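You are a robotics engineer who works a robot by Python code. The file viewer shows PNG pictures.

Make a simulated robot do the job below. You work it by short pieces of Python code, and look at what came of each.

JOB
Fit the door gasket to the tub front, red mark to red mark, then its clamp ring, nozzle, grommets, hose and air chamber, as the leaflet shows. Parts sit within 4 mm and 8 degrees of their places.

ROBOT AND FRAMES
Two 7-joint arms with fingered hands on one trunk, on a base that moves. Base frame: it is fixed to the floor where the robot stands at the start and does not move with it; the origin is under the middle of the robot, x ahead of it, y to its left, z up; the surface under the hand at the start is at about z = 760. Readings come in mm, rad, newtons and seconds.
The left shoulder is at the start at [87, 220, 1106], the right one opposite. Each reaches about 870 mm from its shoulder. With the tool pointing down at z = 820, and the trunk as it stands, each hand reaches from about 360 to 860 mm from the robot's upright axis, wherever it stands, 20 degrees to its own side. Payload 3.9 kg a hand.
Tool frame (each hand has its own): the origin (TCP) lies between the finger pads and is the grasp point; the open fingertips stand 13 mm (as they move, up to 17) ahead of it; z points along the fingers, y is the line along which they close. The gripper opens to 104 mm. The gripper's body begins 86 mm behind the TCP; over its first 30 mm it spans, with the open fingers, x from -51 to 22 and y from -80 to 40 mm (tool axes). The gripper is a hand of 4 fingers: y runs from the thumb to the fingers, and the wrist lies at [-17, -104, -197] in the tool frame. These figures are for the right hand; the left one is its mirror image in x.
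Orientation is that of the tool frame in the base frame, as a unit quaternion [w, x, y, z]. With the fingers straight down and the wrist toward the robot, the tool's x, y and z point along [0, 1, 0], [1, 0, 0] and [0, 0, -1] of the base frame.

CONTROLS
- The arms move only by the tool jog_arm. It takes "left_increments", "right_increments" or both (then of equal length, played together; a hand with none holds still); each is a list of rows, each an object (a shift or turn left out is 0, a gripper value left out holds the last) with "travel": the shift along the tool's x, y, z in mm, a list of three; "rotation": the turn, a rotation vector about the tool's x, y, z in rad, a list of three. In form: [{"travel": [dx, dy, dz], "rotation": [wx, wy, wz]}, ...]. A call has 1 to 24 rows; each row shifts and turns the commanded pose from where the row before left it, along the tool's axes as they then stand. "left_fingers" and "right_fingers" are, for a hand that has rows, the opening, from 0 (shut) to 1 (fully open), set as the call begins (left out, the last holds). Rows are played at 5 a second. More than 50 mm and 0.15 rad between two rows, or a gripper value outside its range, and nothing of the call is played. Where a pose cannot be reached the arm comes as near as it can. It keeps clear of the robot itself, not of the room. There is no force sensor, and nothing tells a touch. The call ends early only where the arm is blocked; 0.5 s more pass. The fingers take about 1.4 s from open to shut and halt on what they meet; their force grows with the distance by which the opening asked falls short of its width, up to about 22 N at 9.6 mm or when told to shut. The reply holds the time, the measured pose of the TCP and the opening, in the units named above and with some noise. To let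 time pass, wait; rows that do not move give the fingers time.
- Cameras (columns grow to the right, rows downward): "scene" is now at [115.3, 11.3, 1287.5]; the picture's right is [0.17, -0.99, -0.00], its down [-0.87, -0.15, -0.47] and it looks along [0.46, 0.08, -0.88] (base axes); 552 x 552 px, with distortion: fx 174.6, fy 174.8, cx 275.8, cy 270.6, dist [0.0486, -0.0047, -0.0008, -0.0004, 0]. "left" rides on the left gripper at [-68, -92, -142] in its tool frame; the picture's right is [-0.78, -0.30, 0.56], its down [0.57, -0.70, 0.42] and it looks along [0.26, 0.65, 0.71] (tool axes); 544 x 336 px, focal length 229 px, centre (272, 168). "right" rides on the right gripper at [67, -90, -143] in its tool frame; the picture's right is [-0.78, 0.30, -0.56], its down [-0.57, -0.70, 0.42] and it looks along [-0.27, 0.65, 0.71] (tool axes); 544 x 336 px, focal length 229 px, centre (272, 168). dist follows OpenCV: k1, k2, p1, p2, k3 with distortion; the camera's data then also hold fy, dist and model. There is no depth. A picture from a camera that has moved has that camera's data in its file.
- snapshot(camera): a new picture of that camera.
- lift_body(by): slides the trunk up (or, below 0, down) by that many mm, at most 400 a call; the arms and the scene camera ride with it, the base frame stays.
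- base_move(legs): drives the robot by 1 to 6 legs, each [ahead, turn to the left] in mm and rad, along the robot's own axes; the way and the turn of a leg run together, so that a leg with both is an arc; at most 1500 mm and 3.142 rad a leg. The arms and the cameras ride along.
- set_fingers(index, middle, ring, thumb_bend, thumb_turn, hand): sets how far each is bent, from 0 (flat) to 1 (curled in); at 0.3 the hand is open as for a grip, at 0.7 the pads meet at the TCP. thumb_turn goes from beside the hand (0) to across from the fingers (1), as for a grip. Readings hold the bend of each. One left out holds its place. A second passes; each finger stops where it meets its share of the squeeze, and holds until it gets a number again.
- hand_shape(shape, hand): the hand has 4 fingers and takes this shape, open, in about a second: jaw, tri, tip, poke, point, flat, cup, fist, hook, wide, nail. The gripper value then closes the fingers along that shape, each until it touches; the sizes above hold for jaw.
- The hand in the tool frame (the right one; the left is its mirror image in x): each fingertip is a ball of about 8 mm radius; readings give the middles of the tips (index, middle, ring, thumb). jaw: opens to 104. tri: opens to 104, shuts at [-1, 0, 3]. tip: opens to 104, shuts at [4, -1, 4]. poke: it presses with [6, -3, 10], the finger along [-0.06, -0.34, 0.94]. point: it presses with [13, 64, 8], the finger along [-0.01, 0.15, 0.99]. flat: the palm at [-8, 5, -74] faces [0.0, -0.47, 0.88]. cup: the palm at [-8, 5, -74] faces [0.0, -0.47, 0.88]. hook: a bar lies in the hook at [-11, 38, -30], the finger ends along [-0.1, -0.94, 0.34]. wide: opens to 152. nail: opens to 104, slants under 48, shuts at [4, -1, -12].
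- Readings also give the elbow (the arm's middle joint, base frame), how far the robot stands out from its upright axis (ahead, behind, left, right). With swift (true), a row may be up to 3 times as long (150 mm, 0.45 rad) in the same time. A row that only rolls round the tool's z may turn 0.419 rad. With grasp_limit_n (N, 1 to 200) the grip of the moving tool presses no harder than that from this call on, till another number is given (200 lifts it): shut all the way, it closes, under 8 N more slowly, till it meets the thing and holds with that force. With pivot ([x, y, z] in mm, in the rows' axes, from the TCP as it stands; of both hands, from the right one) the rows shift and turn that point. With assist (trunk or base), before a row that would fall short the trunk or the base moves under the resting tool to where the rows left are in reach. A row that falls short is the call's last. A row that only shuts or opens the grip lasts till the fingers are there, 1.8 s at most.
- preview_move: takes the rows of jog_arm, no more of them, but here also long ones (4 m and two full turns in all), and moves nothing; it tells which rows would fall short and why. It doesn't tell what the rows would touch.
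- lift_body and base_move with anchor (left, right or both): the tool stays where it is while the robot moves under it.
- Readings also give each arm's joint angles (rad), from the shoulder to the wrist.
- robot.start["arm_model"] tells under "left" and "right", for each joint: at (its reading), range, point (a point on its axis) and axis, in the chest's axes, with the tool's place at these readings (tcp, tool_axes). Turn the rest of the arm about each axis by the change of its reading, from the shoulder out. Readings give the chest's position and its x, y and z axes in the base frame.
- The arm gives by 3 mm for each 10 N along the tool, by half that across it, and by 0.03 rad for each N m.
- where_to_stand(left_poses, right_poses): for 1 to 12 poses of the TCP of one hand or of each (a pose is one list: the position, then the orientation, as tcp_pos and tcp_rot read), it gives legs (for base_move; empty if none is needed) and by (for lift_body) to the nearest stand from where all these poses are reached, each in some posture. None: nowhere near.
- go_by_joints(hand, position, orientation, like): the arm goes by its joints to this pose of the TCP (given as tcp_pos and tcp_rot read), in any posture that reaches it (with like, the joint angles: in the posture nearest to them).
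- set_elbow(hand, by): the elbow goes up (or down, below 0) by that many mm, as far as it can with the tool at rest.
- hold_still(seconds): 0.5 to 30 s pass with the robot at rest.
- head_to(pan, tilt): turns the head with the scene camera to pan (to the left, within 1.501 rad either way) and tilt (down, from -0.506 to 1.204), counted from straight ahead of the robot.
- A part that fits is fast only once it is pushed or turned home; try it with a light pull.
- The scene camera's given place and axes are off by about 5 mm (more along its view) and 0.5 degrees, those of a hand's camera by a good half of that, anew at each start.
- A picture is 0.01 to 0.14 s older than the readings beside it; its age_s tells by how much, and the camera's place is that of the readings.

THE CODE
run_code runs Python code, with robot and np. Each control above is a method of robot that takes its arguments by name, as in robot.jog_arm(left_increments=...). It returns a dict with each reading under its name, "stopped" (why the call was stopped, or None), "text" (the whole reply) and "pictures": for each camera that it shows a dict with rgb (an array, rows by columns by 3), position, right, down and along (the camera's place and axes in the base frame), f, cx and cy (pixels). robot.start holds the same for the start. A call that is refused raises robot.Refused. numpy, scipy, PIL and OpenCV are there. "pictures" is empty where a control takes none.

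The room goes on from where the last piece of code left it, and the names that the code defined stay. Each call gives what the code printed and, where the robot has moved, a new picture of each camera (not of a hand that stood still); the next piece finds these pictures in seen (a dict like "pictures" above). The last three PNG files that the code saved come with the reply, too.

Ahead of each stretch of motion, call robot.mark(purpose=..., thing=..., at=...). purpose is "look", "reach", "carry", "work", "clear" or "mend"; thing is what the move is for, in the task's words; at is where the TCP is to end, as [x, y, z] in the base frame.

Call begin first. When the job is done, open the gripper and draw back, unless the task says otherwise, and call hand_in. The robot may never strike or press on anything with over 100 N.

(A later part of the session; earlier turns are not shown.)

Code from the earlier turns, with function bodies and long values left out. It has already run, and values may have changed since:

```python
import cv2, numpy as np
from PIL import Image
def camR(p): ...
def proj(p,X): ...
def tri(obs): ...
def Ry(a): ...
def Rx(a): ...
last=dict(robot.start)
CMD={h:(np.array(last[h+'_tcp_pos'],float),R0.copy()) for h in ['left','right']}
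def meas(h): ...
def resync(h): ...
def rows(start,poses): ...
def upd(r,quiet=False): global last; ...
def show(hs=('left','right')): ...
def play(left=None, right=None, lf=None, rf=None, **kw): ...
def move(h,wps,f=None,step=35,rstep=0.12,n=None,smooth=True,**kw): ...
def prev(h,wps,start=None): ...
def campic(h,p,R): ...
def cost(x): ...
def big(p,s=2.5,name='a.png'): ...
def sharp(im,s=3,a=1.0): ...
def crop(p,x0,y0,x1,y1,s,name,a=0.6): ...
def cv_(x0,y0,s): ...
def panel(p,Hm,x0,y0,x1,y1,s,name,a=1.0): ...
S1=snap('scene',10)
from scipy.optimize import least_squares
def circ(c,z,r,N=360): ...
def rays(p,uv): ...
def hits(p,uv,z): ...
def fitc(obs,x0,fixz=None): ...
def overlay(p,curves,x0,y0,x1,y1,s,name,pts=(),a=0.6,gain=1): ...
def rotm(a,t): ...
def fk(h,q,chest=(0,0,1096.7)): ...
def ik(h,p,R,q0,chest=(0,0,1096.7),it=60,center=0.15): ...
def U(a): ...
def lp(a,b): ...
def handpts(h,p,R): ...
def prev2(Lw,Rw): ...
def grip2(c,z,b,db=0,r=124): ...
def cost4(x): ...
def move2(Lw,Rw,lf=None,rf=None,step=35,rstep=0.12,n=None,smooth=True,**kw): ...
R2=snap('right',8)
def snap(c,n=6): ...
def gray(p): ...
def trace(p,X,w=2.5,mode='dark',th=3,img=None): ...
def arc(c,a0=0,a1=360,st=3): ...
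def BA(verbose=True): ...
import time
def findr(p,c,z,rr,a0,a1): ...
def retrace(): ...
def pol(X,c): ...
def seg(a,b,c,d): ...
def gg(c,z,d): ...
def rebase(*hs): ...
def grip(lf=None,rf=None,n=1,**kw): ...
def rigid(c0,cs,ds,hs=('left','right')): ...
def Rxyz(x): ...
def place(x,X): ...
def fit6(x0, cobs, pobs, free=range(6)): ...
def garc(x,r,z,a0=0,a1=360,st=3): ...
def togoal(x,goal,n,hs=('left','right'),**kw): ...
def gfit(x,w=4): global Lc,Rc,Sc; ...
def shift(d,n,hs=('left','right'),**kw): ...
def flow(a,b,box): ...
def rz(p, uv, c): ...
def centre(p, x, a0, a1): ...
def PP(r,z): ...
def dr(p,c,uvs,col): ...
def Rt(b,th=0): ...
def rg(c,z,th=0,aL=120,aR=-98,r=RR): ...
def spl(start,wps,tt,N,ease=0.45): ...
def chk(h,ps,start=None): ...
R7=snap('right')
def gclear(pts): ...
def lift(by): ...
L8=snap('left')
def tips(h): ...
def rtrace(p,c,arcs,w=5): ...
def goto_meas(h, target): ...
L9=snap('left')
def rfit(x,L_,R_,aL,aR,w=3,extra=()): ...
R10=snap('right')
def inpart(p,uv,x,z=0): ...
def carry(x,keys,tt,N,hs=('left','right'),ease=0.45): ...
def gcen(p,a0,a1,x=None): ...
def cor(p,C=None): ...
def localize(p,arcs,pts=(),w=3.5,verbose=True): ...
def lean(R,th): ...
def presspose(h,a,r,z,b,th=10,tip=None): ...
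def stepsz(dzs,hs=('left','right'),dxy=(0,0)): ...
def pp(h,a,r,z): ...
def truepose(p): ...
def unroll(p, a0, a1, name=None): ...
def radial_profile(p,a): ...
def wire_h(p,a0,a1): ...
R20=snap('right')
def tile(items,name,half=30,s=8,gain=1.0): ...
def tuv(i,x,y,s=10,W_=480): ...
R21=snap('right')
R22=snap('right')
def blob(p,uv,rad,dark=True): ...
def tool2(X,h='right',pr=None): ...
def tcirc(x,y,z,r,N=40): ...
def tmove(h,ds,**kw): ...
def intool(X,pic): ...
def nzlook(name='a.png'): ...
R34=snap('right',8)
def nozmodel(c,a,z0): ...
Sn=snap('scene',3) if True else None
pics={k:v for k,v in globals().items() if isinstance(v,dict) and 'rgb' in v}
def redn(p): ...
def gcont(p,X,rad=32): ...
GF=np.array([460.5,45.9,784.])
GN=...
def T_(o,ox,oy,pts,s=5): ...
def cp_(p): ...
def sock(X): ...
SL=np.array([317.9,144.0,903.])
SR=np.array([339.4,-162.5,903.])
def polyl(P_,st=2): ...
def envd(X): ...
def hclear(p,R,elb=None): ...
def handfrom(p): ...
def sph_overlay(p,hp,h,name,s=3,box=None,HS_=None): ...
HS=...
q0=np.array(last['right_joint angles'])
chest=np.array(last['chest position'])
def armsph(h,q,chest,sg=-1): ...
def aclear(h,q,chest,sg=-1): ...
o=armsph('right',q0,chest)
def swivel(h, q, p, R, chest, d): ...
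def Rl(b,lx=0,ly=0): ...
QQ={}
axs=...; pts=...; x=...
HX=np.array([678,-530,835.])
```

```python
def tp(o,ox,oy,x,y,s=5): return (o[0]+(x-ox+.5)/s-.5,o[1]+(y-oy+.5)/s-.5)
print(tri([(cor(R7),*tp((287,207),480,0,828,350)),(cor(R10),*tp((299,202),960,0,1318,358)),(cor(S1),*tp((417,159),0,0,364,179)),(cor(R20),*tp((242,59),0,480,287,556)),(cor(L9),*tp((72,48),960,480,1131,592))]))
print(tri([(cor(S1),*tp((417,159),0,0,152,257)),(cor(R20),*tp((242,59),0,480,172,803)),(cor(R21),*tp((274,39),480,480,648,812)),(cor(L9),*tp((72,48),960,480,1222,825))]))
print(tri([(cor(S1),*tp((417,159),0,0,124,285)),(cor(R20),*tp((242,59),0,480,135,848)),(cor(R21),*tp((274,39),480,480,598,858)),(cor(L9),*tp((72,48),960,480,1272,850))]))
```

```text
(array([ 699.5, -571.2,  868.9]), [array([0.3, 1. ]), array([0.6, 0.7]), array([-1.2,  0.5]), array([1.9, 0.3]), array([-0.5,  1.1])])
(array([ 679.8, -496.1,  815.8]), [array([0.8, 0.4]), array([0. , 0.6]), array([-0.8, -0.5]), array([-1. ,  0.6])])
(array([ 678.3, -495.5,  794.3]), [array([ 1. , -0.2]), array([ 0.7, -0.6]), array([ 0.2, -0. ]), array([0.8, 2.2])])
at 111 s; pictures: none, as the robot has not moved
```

```python
def hosesdf(X,x,z0=789):
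    # x: x0,y0,ze,phi,alpha,L,r,s0,pitch,rb
    e=np.array(x[:3]);d=U(x[3])*np.cos(np.radians(x[4]))+[0,0,np.sin(np.radians(x[4]))];Y=X-e
    def cyl(a,rad,lo,hi,r_):
        dx=rad-r_;dz=np.maximum(lo-a,a-hi);return np.minimum(np.maximum(dx,dz),0)+np.hypot(np.maximum(dx,0),np.maximum(dz,0))
    s=Y@d;rad=np.linalg.norm(Y-s[...,None]*d,axis=-1)
    D=np.minimum(cyl(Y[...,2],np.hypot(Y[...,0],Y[...,1]),z0-x[2],0,x[6]),np.linalg.norm(Y,axis=-1)-x[6]+0.5)
    D=np.minimum(D,cyl(s,rad,8,x[5],x[6]))
    for k in range(5): D=np.minimum(D,np.hypot(s-x[7]-k*x[8],np.maximum(rad-x[9]+3,0))-3)
    return D
def silh(p,X,half,th,seed=None):
    g=p['rgb'].astype(float);u,v=proj(cor(p),X)[0];x0_,y0_=int(max(0,u-half)),int(max(0,v-half));w=g[y0_:int(v+half),x0_:int(u+half)]
    big_=cv2.resize(w,None,fx=4,fy=4,interpolation=cv2.INTER_LINEAR);m=((big_.max(2)<th)&(big_.max(2)-big_.min(2)<22)).astype(np.uint8)
    m=cv2.morphologyEx(m,cv2.MORPH_CLOSE,np.ones((5,5),np.uint8))
    cs=cv2.findContours(m,cv2.RETR_EXTERNAL,cv2.CHAIN_APPROX_NONE)[0];c=max(cs,key=cv2.contourArea)[:,0,:]
    return (c[::4]+.5)/4-.5+[x0_,y0_]
def hoseres(x,obs):
    o=[]
    for q,d in obs:
        t0_=(np.array(x[:3])+[5,-25,15]-q['position'])@d.T;ts=t0_[:,None]+np.arange(-90,91,1.5)[None]
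        X=q['position']+d[:,None]*ts[...,None];o.append(hosesdf(X,x).min(1)*q['f']/t0_)
    return np.concatenate(o)
def edgepts(p,x,half=48):
    # model outline -> nearest strong gradient along its normal
    q=cor(p);u,v=proj(q,np.array(x[:3])+[8,-32,20])[0];us,vs=np.meshgrid(np.arange(u-half,u+half,0.5),np.arange(v-half,v+half,0.5))
    d=rays(q,np.c_[us.ravel(),vs.ravel()]);D=hoseres(x,[(q,d)]).reshape(us.shape)
    cs=cv2.findContours((D<0).astype(np.uint8),cv2.RETR_EXTERNAL,cv2.CHAIN_APPROX_NONE)[0];c=max(cs,key=len)[:,0,:][::3]
    return np.c_[us[c[:,1],c[:,0]],vs[c[:,1],c[:,0]]]
xh=np.array([679.5,-495.7,814,-75,35,94,16.5,24,11.5,23.5])
ims=[]
HP=[S1,R20,R21,R22,L9,L8]
def hose_tiles(x,ps,name,half=48,s=5):
    ims=[]
    for p in ps:
        u,v=proj(cor(p),np.array(x[:3])+[8,-32,20])[0];x0_=int(np.clip(round(u)-half,0,p['rgb'].shape[1]-2*half));y0_=int(np.clip(round(v)-half,0,p['rgb'].shape[0]-2*half))
        im=cv2.resize(np.ascontiguousarray(p['rgb'][y0_:y0_+2*half,x0_:x0_+2*half]),None,fx=s,fy=s,interpolation=cv2.INTER_LANCZOS4);im=(255*(im/255.)**(1/1.5)).astype(np.uint8)
        for a,b in edgepts(p,x,half): cv2.circle(im,(int((a-x0_+.5)*s),int((b-y0_+.5)*s)),1,(255,0,0),-1)
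        ims.append(im)
    while len(ims)%3: ims.append(np.zeros_like(ims[0]))
    Image.fromarray(np.vstack([np.hstack(ims[i:i+3]) for i in range(0,len(ims),3)])).save(name)
t0=time.time();hose_tiles(xh,HP,'a.png');print(time.time()-t0)
```

```text
22.67131543159485
at 111 s; pictures: a.png
```

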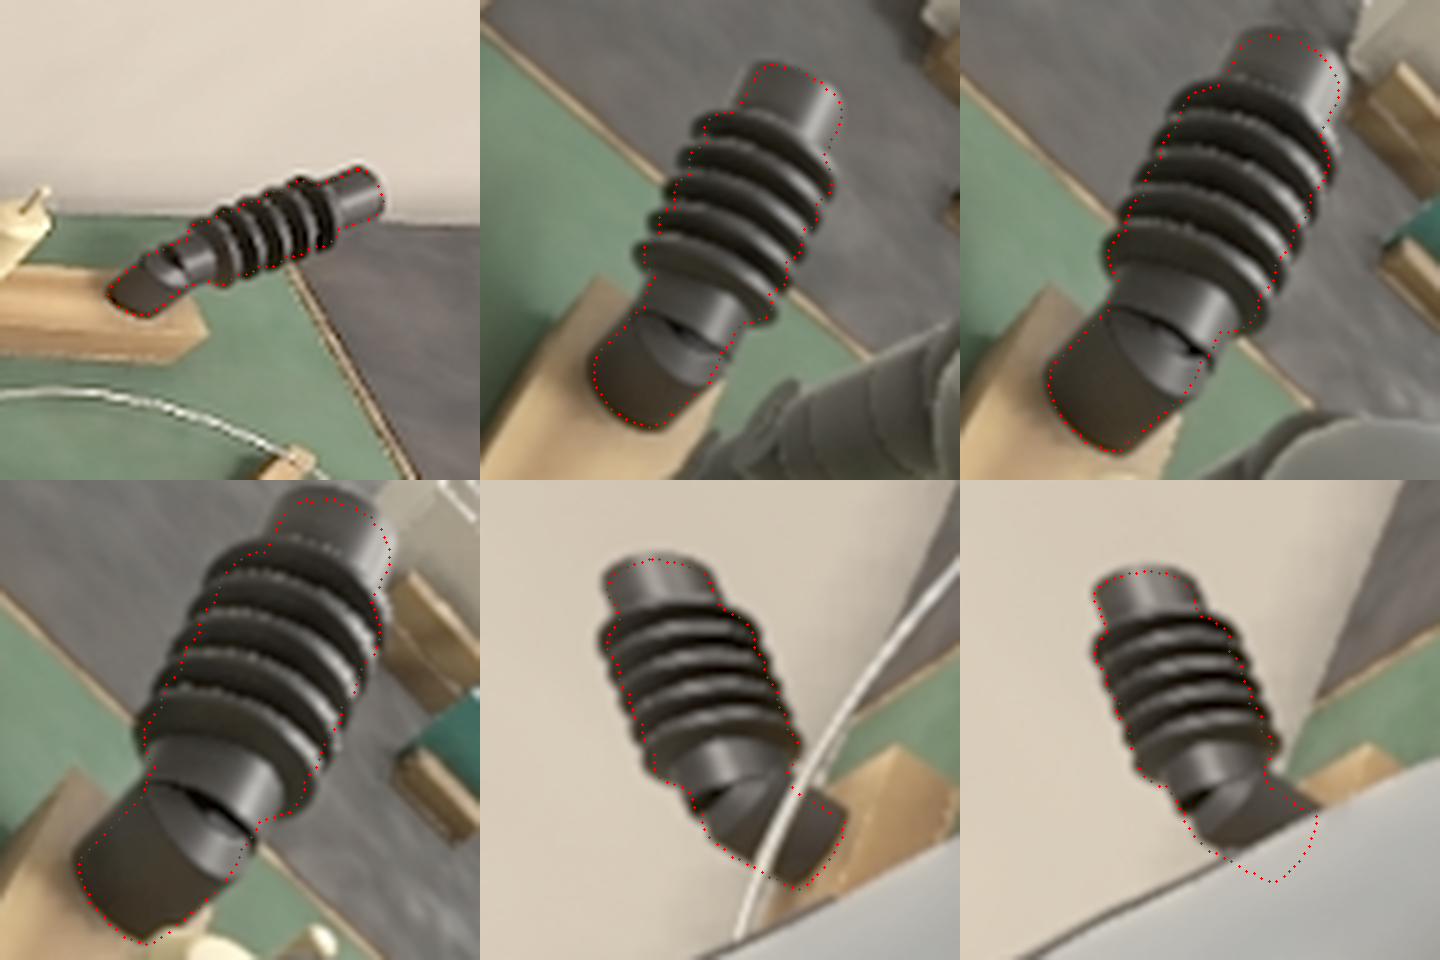

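```python
HS['tipf']=([0,43,4],9);HS['tipt']=([0,-43,2],9)
def hmin(p,R): return min(envd(p+R@np.array(c,float))[0]-r_ for c,r_ in HS.values())
for nm,G_,b in (('near',GN,150),('far',GF,100)):
    print(nm)
    for z in (980,940,900,880,860,840,820,805,795,785):
        R=Rt(b);best=None
        for dx in range(-40,81,4):
            for dy in range(-60,31,4):
                p_=np.r_[G_[:2]+[dx,dy],z];c=min(hmin(p_,R),envd(p_+R@np.array([-17,-104,-197]))[0]-44)
                sc=min(c,26)-0.15*np.hypot(dx,dy)
                if best is None or sc>best[0]: best=(sc,dx,dy,round(c))
        print(z,best[1:],'straight',round(hmin(np.r_[G_[:2],z],R)))
```

```text
near
980 (48, -20, 27) straight -8
940 (64, -28, 27) straight -6
900 (64, -20, 26) straight -22
880 (56, -28, 27) straight -21
860 (48, -12, 26) straight -19
840 (52, 0, 24) straight -12
820 (40, 0, 26) straight 2
805 (28, 0, 26) straight 7
795 (24, 0, 26) straight 8
785 (20, 0, 26) straight 11
far
980 (0, -8, 27) straight 20
940 (4, -24, 27) straight 3
900 (8, -20, 26) straight 5
880 (4, -16, 26) straight 13
860 (4, -4, 27) straight 23
840 (16, 0, 25) straight 16
820 (8, 8, 26) straight 14
805 (4, 16, 27) straight 15
795 (0, 16, 26) straight 15
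785 (0, 16, 26) straight 16
at 111 s; pictures: none, as the robot has not moved
```

```python
def simpath(h,ps,q,chest,verbose=True,every=1):
    out=[]
    for i,(p_,R) in enumerate(ps):
        q,e,mg,pts=ik(h,p_,R,q,chest,it=14,center=0.08);c=aclear(h,q,chest);k=min(c,key=c.get);out.append((e,mg,c[k]))
        if verbose and i%every==0 or i==len(ps)-1: print(i,np.round(p_),'e',round(e,1),'mg',round(mg,2),k,c[k],np.round(q,1).tolist(),np.round(pts[3]))
    o=np.array(out);print('worst',o[:,0].max().round(1),o[:,1].min().round(2),o[:,2].min());return q
RN=Rt(150,3);print(np.round(RN,2))
W1=spl(CMD['right'],[([440,-60,1040],Rt(35)),([450,-5,1020],Rt(110,1)),([GN[0]+60,GN[1]-26,975],RN)],[0,.37,.76,1],24,ease=0.1)
chk('right',W1)
W2=spl(W1[-1],[([GN[0]+62,GN[1]-26,900],RN),([GN[0]+52,GN[1]-20,850],RN),([GN[0]+36,GN[1]-14,822],RN)],[0,.45,.78,1],7)
W3=spl(W2[-1],[([GN[0]+13,GN[1]-6,805],RN),([GN[0]+2,GN[1]-1,795],RN),([GN[0],GN[1],785],RN)],[0,.45,.75,1],6)
q=simpath('right',W1+W2+W3,np.array(last['right_joint angles']),last['chest position'],every=2)
r=robot.preview_move(right_increments=rows(CMD['right'],W1[1::2]+W2+W3[1::2]));print(r['text'])
```

```text
[[-0.5 -0.9 -0.1]
 [-0.9  0.5  0. ]
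 [ 0.   0.1 -1. ]]
right 24 max step 10.4 0.147
0 [ 398. -120. 1037.] e 0.0 mg 0.16 tipt 47 [0.3, 0.8, -1.1, 2.4, -0.1, -1.8, 1.7] [ 158. -407. 1183.]
2 [ 412. -105. 1039.] e 0.0 mg 0.16 tipt 46 [0.3, 0.8, -1.1, 2.4, -0.0, -1.6, 1.5] [ 163. -417. 1194.]
4 [ 424.  -89. 1040.] e 0.0 mg 0.16 tipt 47 [0.3, 0.9, -1.1, 2.4, 0.1, -1.4, 1.3] [ 172. -427. 1208.]
6 [ 434.  -74. 1040.] e 0.0 mg 0.18 tipt 49 [0.4, 0.9, -1.1, 2.3, 0.2, -1.2, 1.1] [ 183. -436. 1225.]
8 [ 440.  -60. 1040.] e 0.0 mg 0.21 tipt 53 [0.5, 1.0, -1.1, 2.3, 0.4, -1.1, 0.8] [ 199. -442. 1244.]
10 [ 444.  -46. 1039.] e 0.0 mg 0.25 tipt 54 [0.6, 1.0, -1.1, 2.3, 0.6, -0.9, 0.5] [ 220. -444. 1267.]
12 [ 446.  -32. 1035.] e 0.0 mg 0.32 tipt 57 [0.7, 1.0, -1.2, 2.2, 0.9, -0.8, 0.1] [ 248. -436. 1289.]
14 [ 449.  -19. 1030.] e 0.0 mg 0.43 tipt 62 [0.9, 1.0, -1.2, 2.1, 1.3, -0.8, -0.3] [ 276. -420. 1304.]
16 [ 450.   -9. 1024.] e 0.0 mg 0.57 tipt 69 [0.9, 0.9, -1.2, 1.9, 1.6, -0.9, -0.7] [ 298. -396. 1304.]
18 [ 450.   -2. 1015.] e 0.0 mg 0.71 tipf 66 [1.0, 0.8, -1.2, 1.8, 1.7, -1.1, -1.0] [ 314. -369. 1294.]
20 [ 448.    4. 1002.] e 0.0 mg 0.79 tipf 53 [1.0, 0.7, -1.2, 1.6, 1.8, -1.2, -1.3] [ 325. -339. 1283.]
22 [445.   9. 984.] e 0.0 mg 0.65 tipf 43 [1.0, 0.6, -1.2, 1.5, 1.8, -1.4, -1.5] [ 334. -308. 1274.]
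24 [445.  10. 957.] e 0.0 mg 0.6 kn1 29 [1.0, 0.5, -1.2, 1.4, 1.8, -1.4, -1.7] [ 335. -285. 1264.]
26 [446.  10. 906.] e 0.0 mg 0.63 kn1 28 [0.9, 0.4, -1.3, 1.2, 1.8, -1.4, -1.8] [ 328. -261. 1243.]
28 [437.  15. 854.] e 0.0 mg 0.64 cam 8 [0.9, 0.2, -1.3, 1.0, 1.7, -1.3, -1.9] [ 315. -229. 1221.]
30 [420.  22. 822.] e 0.0 mg 0.57 cam 8 [0.8, 0.2, -1.3, 0.9, 1.7, -1.3, -1.9] [ 303. -212. 1207.]
32 [404.  27. 810.] e 0.0 mg 0.56 cam 14 [0.8, 0.2, -1.3, 0.9, 1.7, -1.3, -1.9] [ 295. -213. 1198.]
34 [387.  35. 797.] e 0.0 mg 0.54 palm2 15 [0.8, 0.1, -1.3, 0.9, 1.6, -1.3, -1.9] [ 287. -209. 1190.]
36 [384.  36. 785.] e 0.0 mg 0.5 palm2 14 [0.8, 0.1, -1.3, 0.8, 1.6, -1.3, -1.9] [ 282. -197. 1186.]
worst 0.0 0.16 4.0
every row is in reach
right fingertips at the last pose, as now bent (base frame): [[346.0, 46.0, 785.0], [357.0, 64.0, 785.0], [404.0, 58.0, 840.0], [411.0, 20.0, 782.0]]
at 111 s; pictures: scene
```

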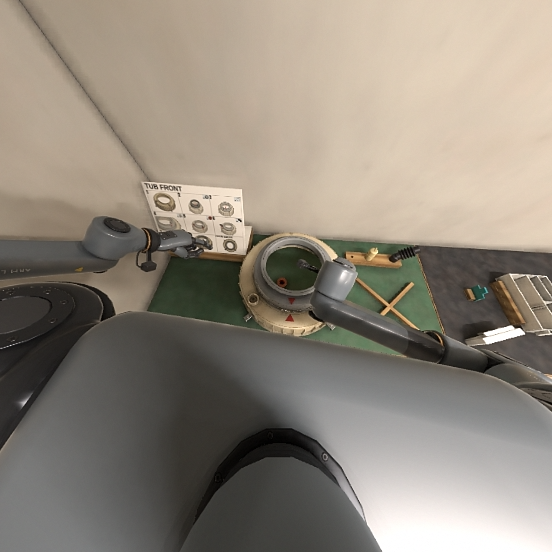

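```python
RN=Rt(150,2)
W1=spl(CMD['right'],[([440,-60,1040],Rt(35)),([450,-5,1015],Rt(110,1)),([GN[0]+62,GN[1]-26,955],RN)],[0,.37,.76,1],24,ease=0.1)
chk('right',W1)
robot.mark(purpose='reach',thing='grommet',at=[float(GN[0]),float(GN[1]),785])
play(right=W1,rf=0.72)
R35=snap('right',6);S35=snap('scene',4)
print(last['right_fingertips'],last['chest position'])
qn=np.array(last['right_joint angles'])
W2=spl(CMD['right'],[([GN[0]+61,GN[1]-22,900],RN),([GN[0]+50,GN[1]-10,860],RN),([GN[0]+43,GN[1]-2,838],RN),([GN[0]+33,GN[1],818],RN)],[0,.38,.68,.84,1],7)
W3=spl(W2[-1],[([GN[0]+19,GN[1]-2,805],RN),([GN[0]+4,GN[1]-1,795],RN),([GN[0],GN[1],785],RN)],[0,.4,.75,1],6)
q=simpath('right',W2+W3,qn,last['chest position'])
crop(S35,200,200,400,360,5,'a.png')
```

```text
right 24 max step 12.3 0.147
right [444.4  11.6 957. ] err [-1.4  1.5  2. ] rot err deg [-0.   0.3  0.2] w 75.7 q [1.07, 0.49, -1.35, 1.4, 1.9, -1.33, -1.67] elb [344.8, -283.5, 1284.0]
[[10.9, 45.4, 4.3], [-10.8, 44.7, 4.1], [-30.6, -6.6, -53.7], [-0.5, -46.9, 2.7]] [0.1, 1.2, 1392.8]
0 [446.  10. 940.] e 0.0 mg 0.68 kn1 25 [1.0, 0.5, -1.3, 1.3, 1.9, -1.3, -1.7] [ 341. -277. 1273.]
1 [445.  12. 919.] e 0.0 mg 0.68 kn1 26 [1.0, 0.4, -1.3, 1.3, 1.8, -1.3, -1.7] [ 337. -267. 1261.]
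2 [444.  15. 895.] e 0.0 mg 0.69 kn1 25 [1.0, 0.4, -1.3, 1.2, 1.8, -1.3, -1.8] [ 332. -253. 1249.]
3 [438.  22. 872.] e 0.0 mg 0.7 kn3 24 [0.9, 0.3, -1.3, 1.1, 1.8, -1.3, -1.8] [ 325. -238. 1236.]
4 [431.  30. 850.] e 0.0 mg 0.62 cam 20 [0.9, 0.2, -1.3, 1.0, 1.8, -1.3, -1.9] [ 318. -220. 1225.]
5 [424.  35. 831.] e 0.0 mg 0.57 cam 22 [0.9, 0.2, -1.3, 0.9, 1.7, -1.3, -1.9] [ 310. -206. 1216.]
6 [417.  36. 818.] e 0.0 mg 0.54 kn1 23 [0.9, 0.1, -1.3, 0.9, 1.7, -1.3, -1.9] [ 304. -200. 1209.]
7 [413.  35. 814.] e 0.0 mg 0.54 cam 23 [0.9, 0.1, -1.3, 0.9, 1.7, -1.3, -1.9] [ 301. -201. 1206.]
8 [407.  34. 808.] e 0.0 mg 0.54 cam 22 [0.8, 0.1, -1.3, 0.9, 1.7, -1.3, -1.9] [ 298. -203. 1202.]
9 [398.  34. 802.] e 0.0 mg 0.55 cam 21 [0.8, 0.1, -1.3, 0.9, 1.7, -1.2, -1.9] [ 294. -206. 1197.]
10 [389.  35. 797.] e 0.0 mg 0.55 palm2 15 [0.8, 0.2, -1.3, 0.9, 1.6, -1.2, -1.9] [ 289. -209. 1193.]
11 [385.  36. 790.] e 0.0 mg 0.54 palm2 13 [0.8, 0.1, -1.3, 0.9, 1.6, -1.2, -1.9] [ 286. -206. 1190.]
12 [384.  36. 785.] e 0.0 mg 0.52 palm2 13 [0.8, 0.1, -1.3, 0.9, 1.6, -1.2, -1.9] [ 284. -201. 1188.]
worst 0.0 0.52 13.0
at 117 s; pictures: scene, right, a.png
```

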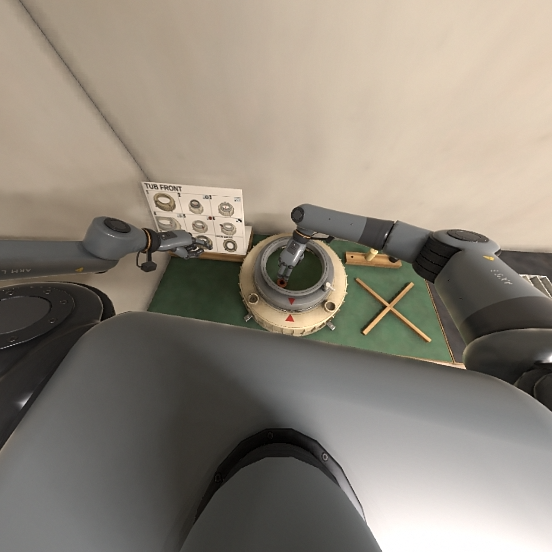

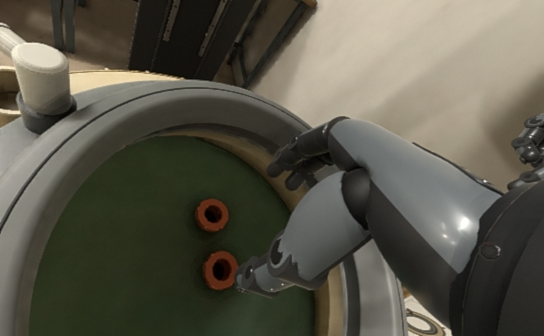

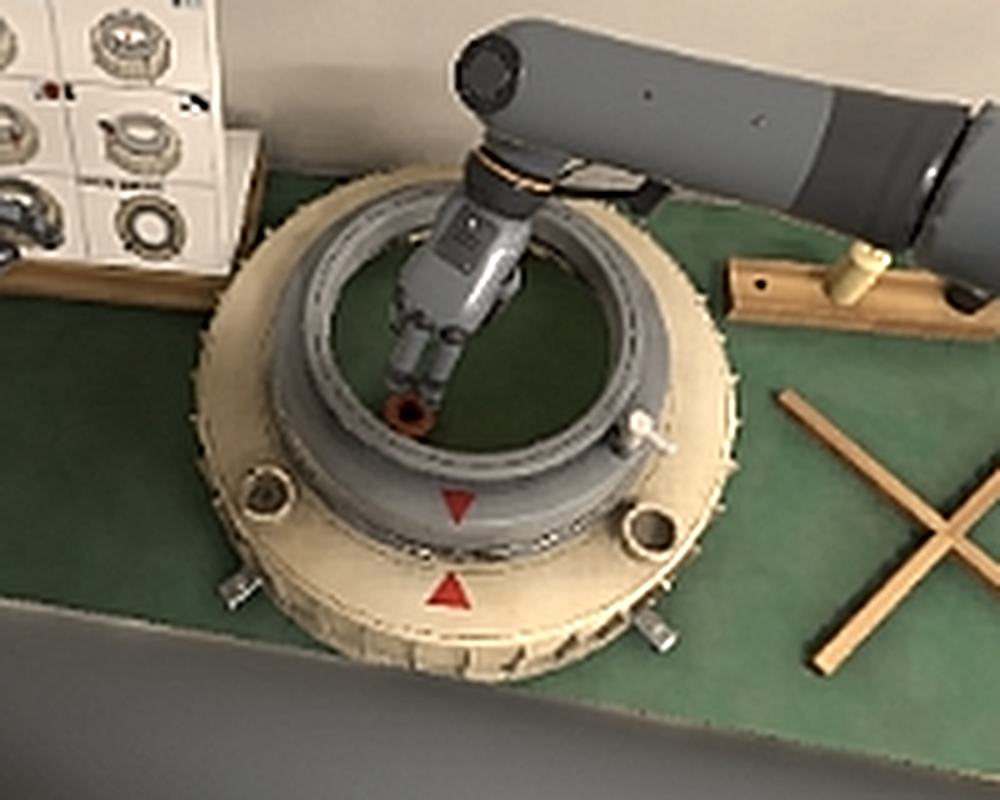

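```python
play(right=W2)
R36=snap('right',8);S36=snap('scene',4)
print(last['right_fingertips'],last['chest position'])
obs=[(cor(R36),gcont(R36,GN))]
for z in (782,784,786): print(fitc(obs,[GN[0],GN[1],24,z],z))
print(fitc([(cor(p),gcont(p,GN)) for p in (R35,R36,R34,R2)],[GN[0],GN[1],24,784]))
u,v=proj(cor(R36),GN)[0].astype(int)
overlay(cor(R36),[circ(GN,784,24.6,60),circ(GN,784,13,40),circ(GN,760,17,40)],u-50,v-45,u+50,v+45,9,'a.png',gain=1.5)
crop(S36,200,200,400,360,5,'b.png')
```

```text
right [413.8  37.5 820.1] err [-3.   1.4  2.1] rot err deg [0.  0.2 0. ] w 75.7 q [0.92, 0.15, -1.42, 0.9, 1.8, -1.23, -1.9] elb [310.7, -202.5, 1218.6]
[[10.9, 45.4, 4.3], [-10.8, 44.7, 4.1], [-30.6, -6.6, -53.7], [-0.5, -46.9, 2.7]] [0.7, 0.3, 1391.8]
(array([386.1,  34.9,  25.1, 782. ]), 0.51)
(array([387. ,  33.7,  24.9, 784. ]), 0.5)
(array([387.9,  32.5,  24.6, 786. ]), 0.49)
(array([384.3,  37. ,  25.3, 778.5]), 0.63)
at 118 s; pictures: scene, right, a.png, b.png
```

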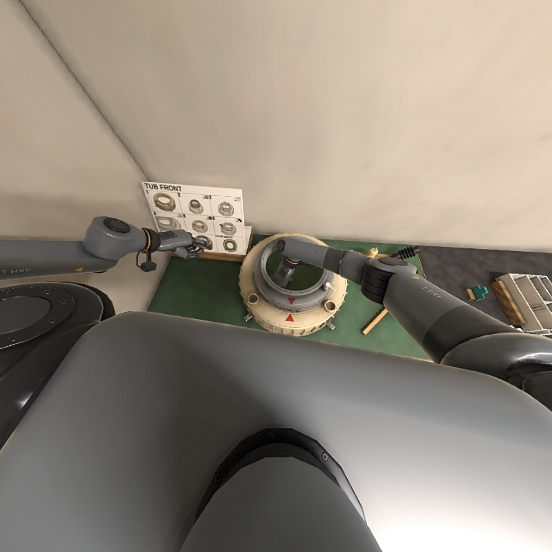

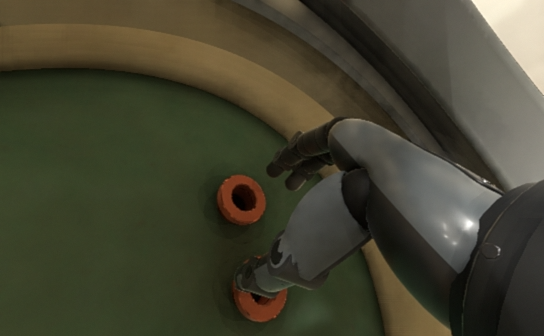

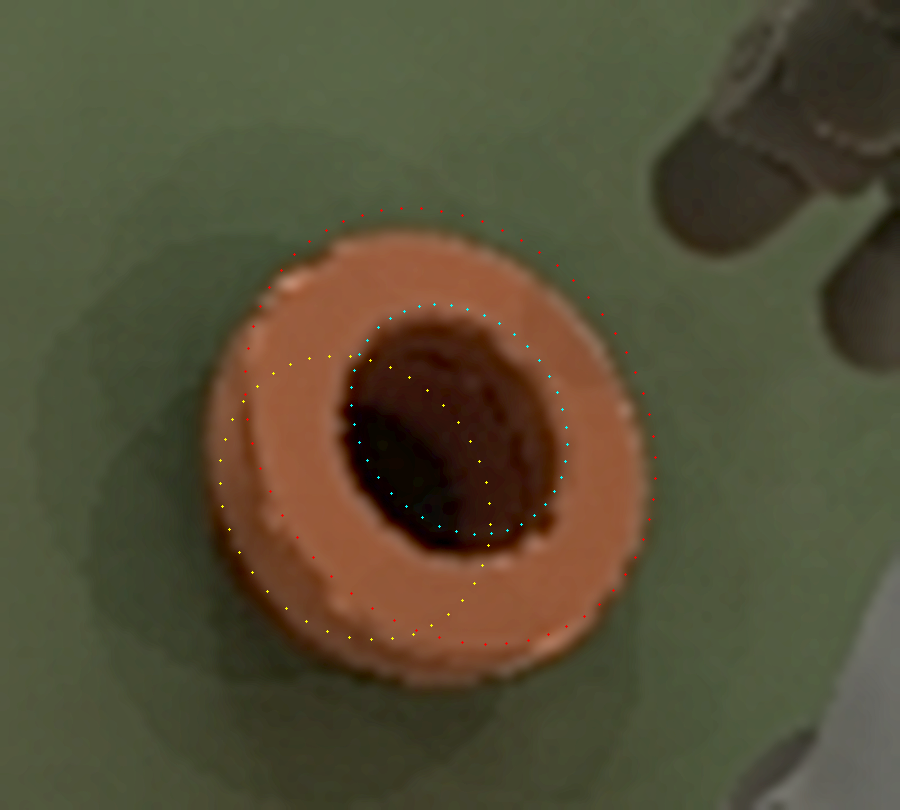

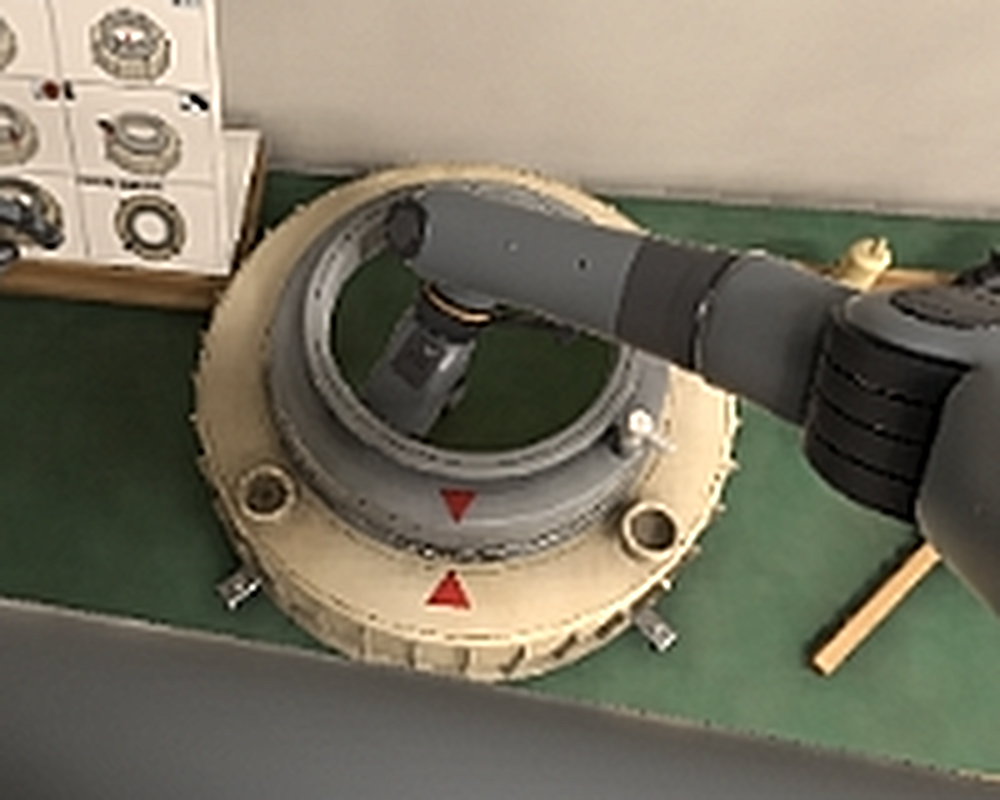

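```python
c_=cv_(u-50,v-45,9);Z_=lambda P_:np.array([c_(*a) for a in P_])
ht=Z_([(430,316),(500,345),(545,400),(558,480),(535,535),(465,556),(390,520),(345,450),(345,385),(380,332)])
hb=Z_([(355,405),(400,425),(440,470),(470,525)])
ot=Z_([(400,231),(500,260),(590,335),(640,430),(648,500),(610,605),(480,655),(400,645),(330,605),(270,520),(247,420),(260,310),(330,245)])
ob=Z_([(207,440),(215,520),(260,600),(340,662),(440,686)])
q_=cor(R36)
def f(x): return np.concatenate([np.linalg.norm(hits(q_,uv,z)[:,:2]-x[:2],axis=1)-r_ for uv,z,r_ in ((ht,x[2],x[4]),(hb,760,x[4]),(ot,x[2],x[5]),(ob,x[3],x[5]))])
r=least_squares(f,[385,36,784,774,13,24]);print(r.x,np.std(r.fun));xg1=r.x
P_,R=handfrom(R36);print(P_,meas('right')[0],CMD['right'][0])
print('in tool',(np.r_[xg1[:2],xg1[2]]-P_)@R)
overlay(q_,[tool2(np.array(t_)+8*np.c_[np.cos(np.linspace(0,6.28,30))*.85,np.sin(np.linspace(0,6.28,30))*.85,0*np.ones(30)],pr=(P_,R)) for t_ in last['right_fingertips']],200,130,340,320,6,'a.png',gain=1.6,pts=tool2(last['right_fingertips'],pr=(P_,R)))
```

```text
[385.9  35.4 783.3 773.9  13.3  24.1] 0.44435165975041463
[415.3  37.5 819.5] [413.8  37.5 820.1] [416.8  36.1 818. ]
in tool [16.4 23.  37.2]
at 118 s; pictures: a.png
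```

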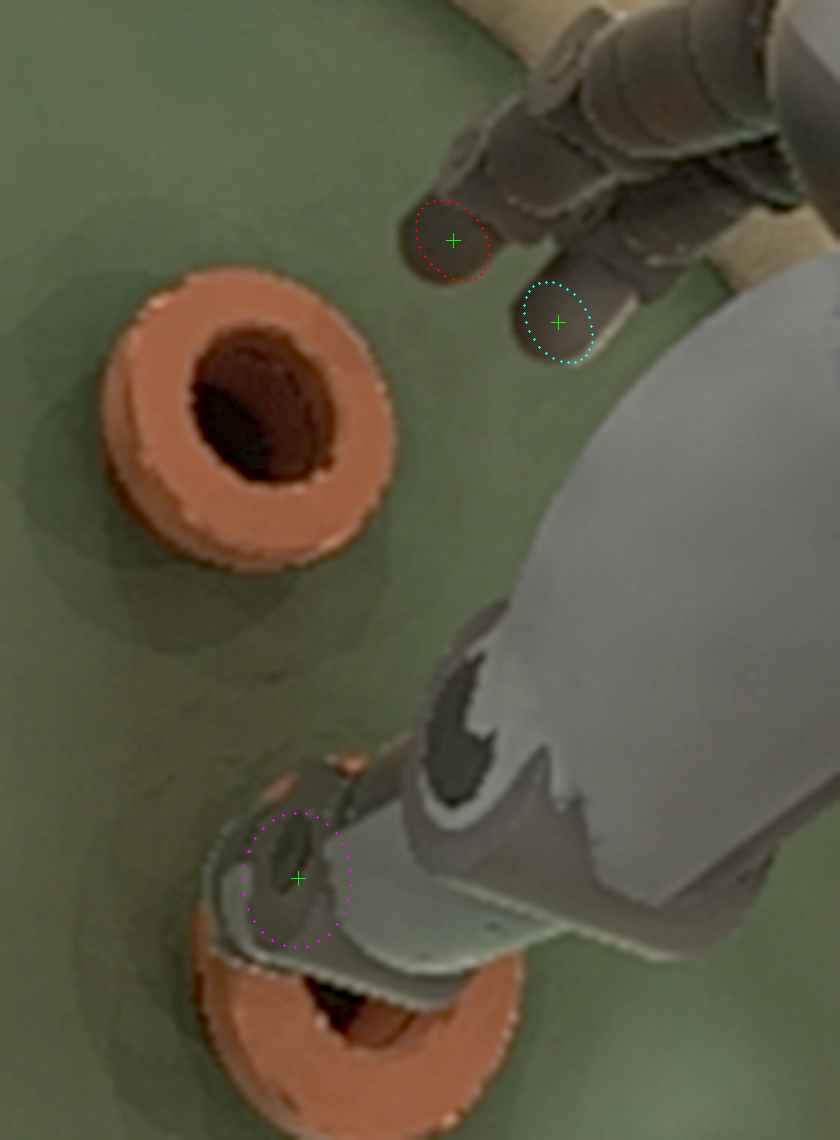

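```python
g_=np.array([387.2,34.2,781.2])
W3=spl(CMD['right'],[(g_+[17,-1,22],RN),(g_+[3,0,12],RN),(g_,RN)],[0,.4,.72,1],6)
q=simpath('right',W3,np.array(last['right_joint angles']),last['chest position'],verbose=False)
play(right=W3)
R37=snap('right',8);P_,R=handfrom(R37);print(P_)
def gmodel(c,zt,R_=np.eye(3)): return [np.r_[c[:2],zt]+circ([0,0],dz,r_,50)@R_.T for dz,r_ in ((0,24.1),(0,13.3),(-9.5,24.1),(-23.5,13.3))]
overlay(cor(R37),gmodel(xg1,783.3),220,150,330,300,7,'a.png',gain=1.6,pts=tool2(last['right_fingertips'],pr=(P_,R)))
print(tips('right'))
```

```text
5 [387.  34. 781.] e 0.0 mg 0.51 palm2 18 [0.8, 0.1, -1.4, 0.8, 1.7, -1.2, -1.9] [ 288. -196. 1190.]
worst 0.0 0.51 17.0
right [385.4  35.2 783.3] err [-1.8  1.   2.1] rot err deg [-0.2  0.2 -0.1] w 75.7 q [0.84, 0.11, -1.44, 0.85, 1.76, -1.17, -1.94] elb [298.7, -194.6, 1197.9]
[383.7  34.8 782.1]
[[340.5  48.6 780.7]
 [352.   67.  780.7]
 [408.2  57.7 836.6]
 [426.1  12.2 778.9]]
at 120 s; pictures: scene, right, a.png
```

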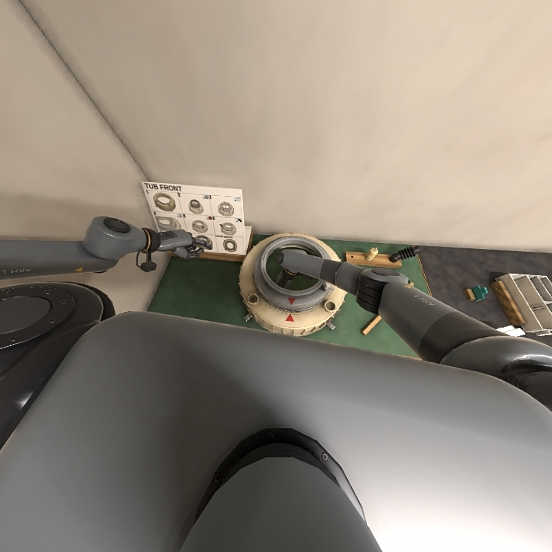

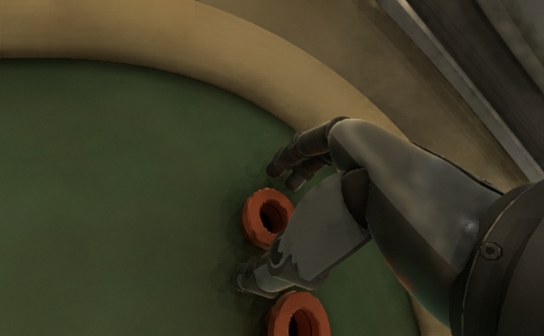

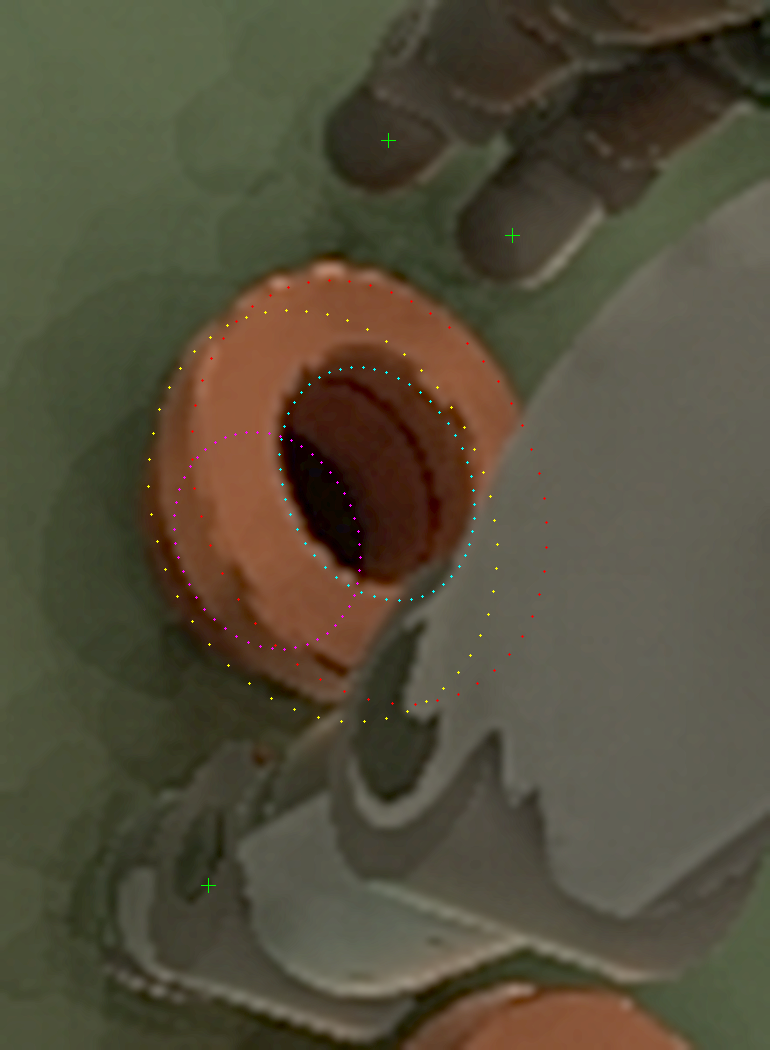

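```python
grip(rf=0,grasp_limit_n=22)
R38=snap('right',8);P_,R=handfrom(R38);print(P_,tips('right'))
overlay(cor(R38),gmodel(P_,783.3),220,150,330,300,7,'a.png',gain=1.6,pts=tool2(last['right_fingertips'],pr=(P_,R)))
```

```text
right [385.4  35.5 783.4] err [-1.8  1.3  2.2] rot err deg [-0.2  0.2 -0.1] w 36.4 q [0.84, 0.11, -1.44, 0.86, 1.76, -1.17, -1.94] elb [298.7, -194.6, 1197.9]
[[9.0, 25.5, 3.8], [-11.7, 25.8, 4.6], [-29.9, -6.3, -59.3], [-1.2, -29.5, 2.6]] [0.56, 0.56, 0.98, 0.58, 1.0]
[383.7  35.1 782.3] [[358.7  40.5 780.5]
 [368.8  58.6 779.7]
 [407.8  57.4 842.3]
 [411.4  21.8 779.8]]
at 122 s; pictures: scene, right, a.png
```

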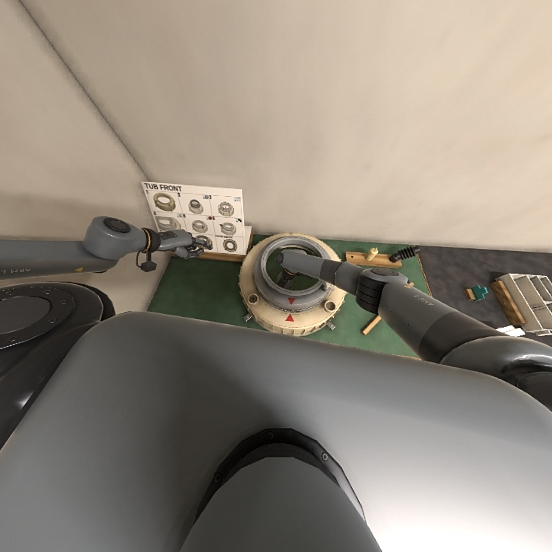

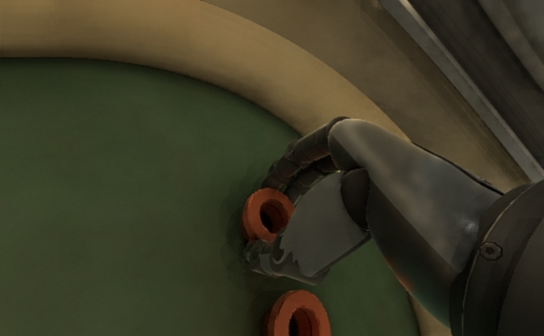

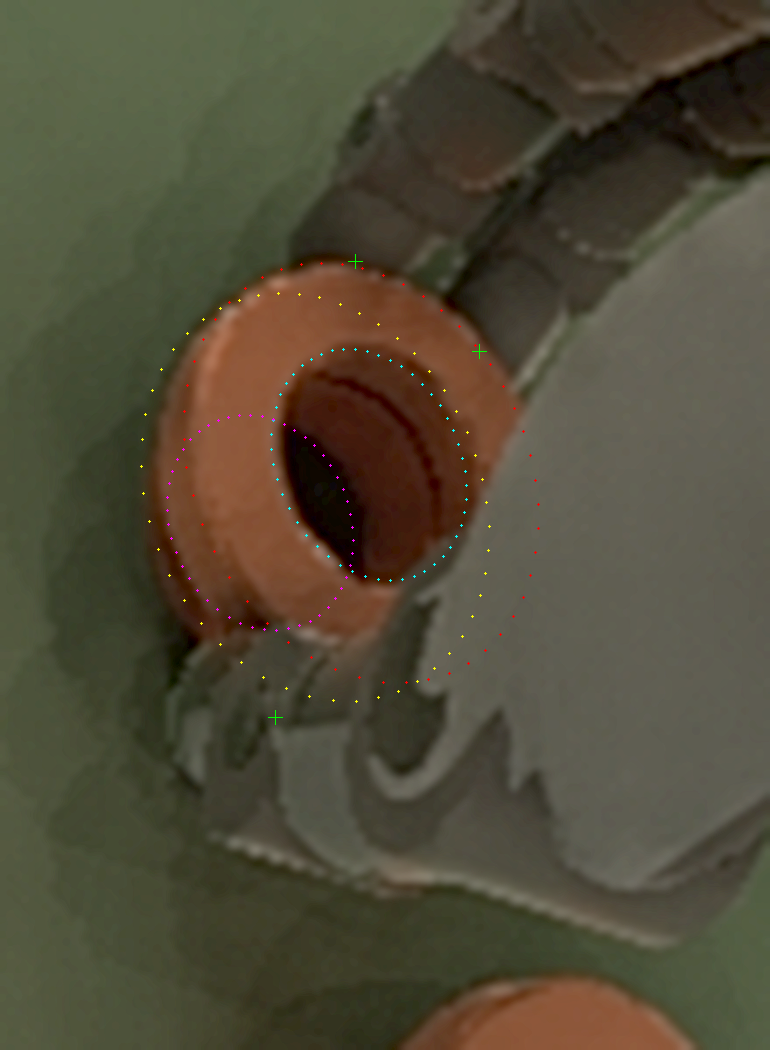

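```python
HS['tipf']=([0,33,4],10);HS['tipt']=([0,-36,2],10);HS['kn1']=([12,52,-35],12);HS['kn3']=([-38,35,-50],14);HS['th']=([0,-48,-40],16);HS['th2']=([3,-45,-75],22)
for b in (46,55,65,75,85,95):
    p_=np.r_[SL[:2],909];print(b,{k:v for k,v in hclear(p_,Rt(b,2)).items() if v<30} if False else {k:round(float(envd(p_+Rt(b,2)@np.array(c,float))[0]-r_)) for k,(c,r_) in HS.items() if envd(p_+Rt(b,2)@np.array(c,float))[0]-r_<30})
for b in (-30,-38,-45,-52,-60,-70):
    p_=np.r_[SR[:2],909];print(b,{k:round(float(envd(p_+Rt(b,2)@np.array(c,float))[0]-r_)) for k,(c,r_) in HS.items() if envd(p_+Rt(b,2)@np.array(c,float))[0]-r_<30})
```

```text
46 {'palm': 28, 'palm2': 14, 'kn3': 6, 'tipf': 13, 'tipt': 13}
55 {'palm': 26, 'palm2': 15, 'kn3': 10, 'th': 25, 'tipf': 13, 'tipt': 12}
65 {'palm': 23, 'palm2': 17, 'kn3': 15, 'th': 17, 'tipf': 14, 'tipt': 12}
75 {'flange': 29, 'palm': 21, 'palm2': 19, 'kn3': 22, 'th': 8, 'tipf': 14, 'tipt': 11, 'th2': 27}
85 {'flange': 24, 'palm': 20, 'palm2': 22, 'th': 1, 'tipf': 15, 'tipt': 11, 'th2': 22}
95 {'flange': 21, 'palm': 19, 'palm2': 24, 'th': -6, 'tipf': 15, 'tipt': 7, 'th2': 18}
-30 {'palm': 20, 'palm2': 2, 'kn1': 19, 'tipf': 13, 'tipt': 13}
-38 {'palm': 19, 'palm2': 4, 'kn1': 26, 'tipf': 13, 'tipt': 13}
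-45 {'palm': 18, 'palm2': 6, 'th': 27, 'tipf': 13, 'tipt': 12}
-52 {'palm': 18, 'palm2': 8, 'th': 21, 'tipf': 14, 'tipt': 12}
-60 {'palm': 16, 'palm2': 9, 'th': 15, 'tipf': 14, 'tipt': 11, 'th2': 28}
-70 {'palm': 15, 'palm2': 11, 'th': 7, 'tipf': 14, 'tipt': 11, 'th2': 23}
at 122 s; pictures: none, as the robot has not moved
```

```python
g_=CMD['right'][0];RS=Rt(64,2);hv=np.r_[SL[:2]+[2.0,-1.0],938]
Wa=spl(CMD['right'],[(g_+[3,0,13],RN),(g_+[18,-1,25],RN),(g_+[40,-2,55],RN),(g_+[48,-10,90],RN),(g_+[52,-14,150],RN),(g_+[40,0,215],Rt(140,2))],[0,.14,.28,.46,.6,.79,1],12,ease=0.0)
Wb=spl(Wa[-1],[([395,66,1022],Rt(118,2)),([345,116,1018],Rt(85,2)),(hv+[0,3,42],RS),(hv,RS)],[0,.24,.56,.78,1],14,ease=0.0)
W=Wa+Wb;chk('right',W)
q=simpath('right',W,np.array(last['right_joint angles']),last['chest position'],every=2)
print([round(float(envd(p_+[0,0,-10])[0]-24)) for p_,R in W])
r=robot.preview_move(right_increments=rows(CMD['right'],W[1::2]));print(r['text'])
```

```text
right 26 max step 27.9 0.129
0 [388.  34. 789.] e 0.0 mg 0.54 palm2 17 [0.8, 0.1, -1.4, 0.9, 1.7, -1.2, -1.9] [ 297. -204. 1199.]
2 [402.  33. 803.] e 0.0 mg 0.55 cam 21 [0.8, 0.2, -1.4, 0.9, 1.7, -1.2, -1.9] [ 300. -206. 1202.]
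4 [423.  33. 828.] e 0.0 mg 0.57 cam 19 [0.9, 0.2, -1.3, 0.9, 1.7, -1.3, -1.9] [ 308. -208. 1211.]
6 [435.  25. 867.] e 0.0 mg 0.67 kn3 24 [0.9, 0.3, -1.3, 1.1, 1.7, -1.3, -1.8] [ 318. -236. 1223.]
8 [439.  20. 918.] e 0.0 mg 0.63 kn1 20 [0.9, 0.4, -1.2, 1.3, 1.7, -1.4, -1.7] [ 326. -266. 1241.]
10 [434.  26. 971.] e 0.0 mg 0.65 kn1 27 [0.9, 0.5, -1.2, 1.5, 1.7, -1.4, -1.5] [ 328. -297. 1257.]
12 [ 418.   43. 1007.] e 0.0 mg 0.76 tipf 24 [0.9, 0.6, -1.2, 1.7, 1.7, -1.2, -1.2] [ 324. -321. 1264.]
14 [ 399.   62. 1022.] e 0.0 mg 0.63 tipf 32 [0.9, 0.6, -1.2, 1.9, 1.6, -1.1, -0.9] [ 314. -338. 1261.]
16 [ 377.   84. 1021.] e 0.0 mg 0.49 tipf 35 [0.8, 0.7, -1.2, 2.0, 1.3, -0.9, -0.5] [ 301. -347. 1250.]
18 [ 353.  107. 1019.] e 0.0 mg 0.4 tipt 29 [0.7, 0.6, -1.3, 2.1, 0.9, -0.9, -0.0] [ 282. -344. 1222.]
20 [ 333.  130. 1009.] e 0.0 mg 0.4 tipt 35 [0.6, 0.5, -1.3, 2.1, 0.5, -1.0, 0.3] [ 252. -324. 1182.]
22 [320. 146. 979.] e 0.0 mg 0.49 tipt 38 [0.5, 0.4, -1.4, 2.0, 0.2, -1.1, 0.5] [ 211. -301. 1147.]
24 [320. 145. 952.] e 0.0 mg 0.56 tipt 24 [0.4, 0.4, -1.4, 2.0, 0.2, -1.0, 0.5] [ 202. -301. 1142.]
25 [320. 143. 938.] e 0.0 mg 0.59 tipt 22 [0.4, 0.4, -1.4, 1.9, 0.1, -0.9, 0.5] [ 198. -301. 1140.]
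worst 0.0 0.38 17.0
[89, 84, 85, 84, 84, 82, 83, 74, 65, 60, 52, 42, 32, 25, 19, 12, 10, 10, 14, 22, 31, 32, 27, 21, 18, 16]
every row is in reach
right fingertips at the last pose, as now bent (base frame): [[320.0, 171.0, 936.0], [338.0, 162.0, 936.0], [340.0, 123.0, 998.0], [305.0, 116.0, 935.0]]
at 122 s; pictures: scene
```

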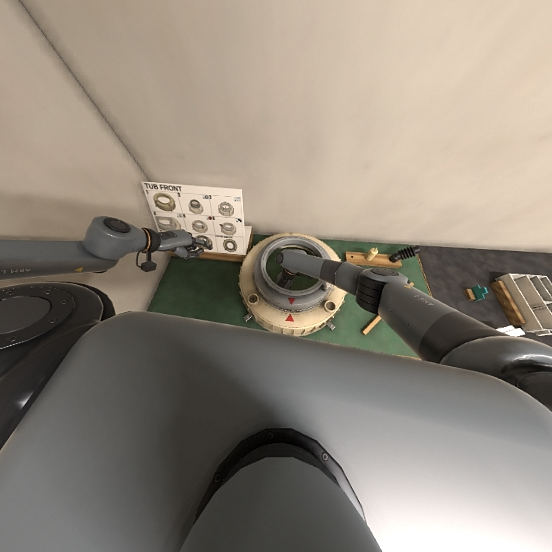

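```python
Wa=spl(CMD['right'],[(g_+[3,0,13],RN),(g_+[18,-1,25],RN),(g_+[40,-2,55],RN),(g_+[48,-10,90],RN),(g_+[52,-14,150],RN),(g_+[40,0,217],Rt(138,2))],[0,.14,.28,.46,.6,.79,1],11,ease=0.0)
Wb=spl(Wa[-1],[([395,66,1026],Rt(116,2)),([345,116,1020],Rt(85,2)),(hv+[0,3,42],RS),(hv,RS)],[0,.23,.55,.77,1],13,ease=0.0)
W=Wa+Wb;chk('right',W)
robot.mark(purpose='carry',thing='grommet to the left socket',at=[float(SL[0]),float(SL[1]),911])
play(right=W)
R39=snap('right',8);S39=snap('scene',4);print(last['right_fingertips'],flow(R38,R39,(245,190,285,235)))
localize(R39,[('tl',90,230),('to',90,230),('gl',100,260)],w=4)
P_,R=handfrom(R39);TP=truepose(R39);Pt=TP(P_)[0];print(P_,Pt)
overlay(cor(R39),sock(SL)+[TP(c) for c in gmodel(P_+R@[-1.3,-1,0],P_[2]+1)],200,150,330,300,7,'a.png',gain=1.4)
```

```text
right 24 max step 31.4 0.13
right [315.5 143.6 938.4] err [-4.4  0.6  0.4] rot err deg [0.  0.1 0.1] w 35.6 q [0.57, 0.45, -1.53, 1.93, 0.15, -0.9, 0.7] elb [238.3, -306.6, 1164.3]
[[8.9, 24.7, 4.0], [-11.7, 24.2, 5.0], [-30.6, -5.4, -63.8], [0.3, -29.7, 3.4]] None
right fix [0.55, 1.07, 0.81, 0.13, -0.03, 0.17] med res px 0.1 [8, 18, 12]
[317.  143.8 938.9] [317.9 143.6 938.2]
at 127 s; pictures: scene, right, a.png
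```

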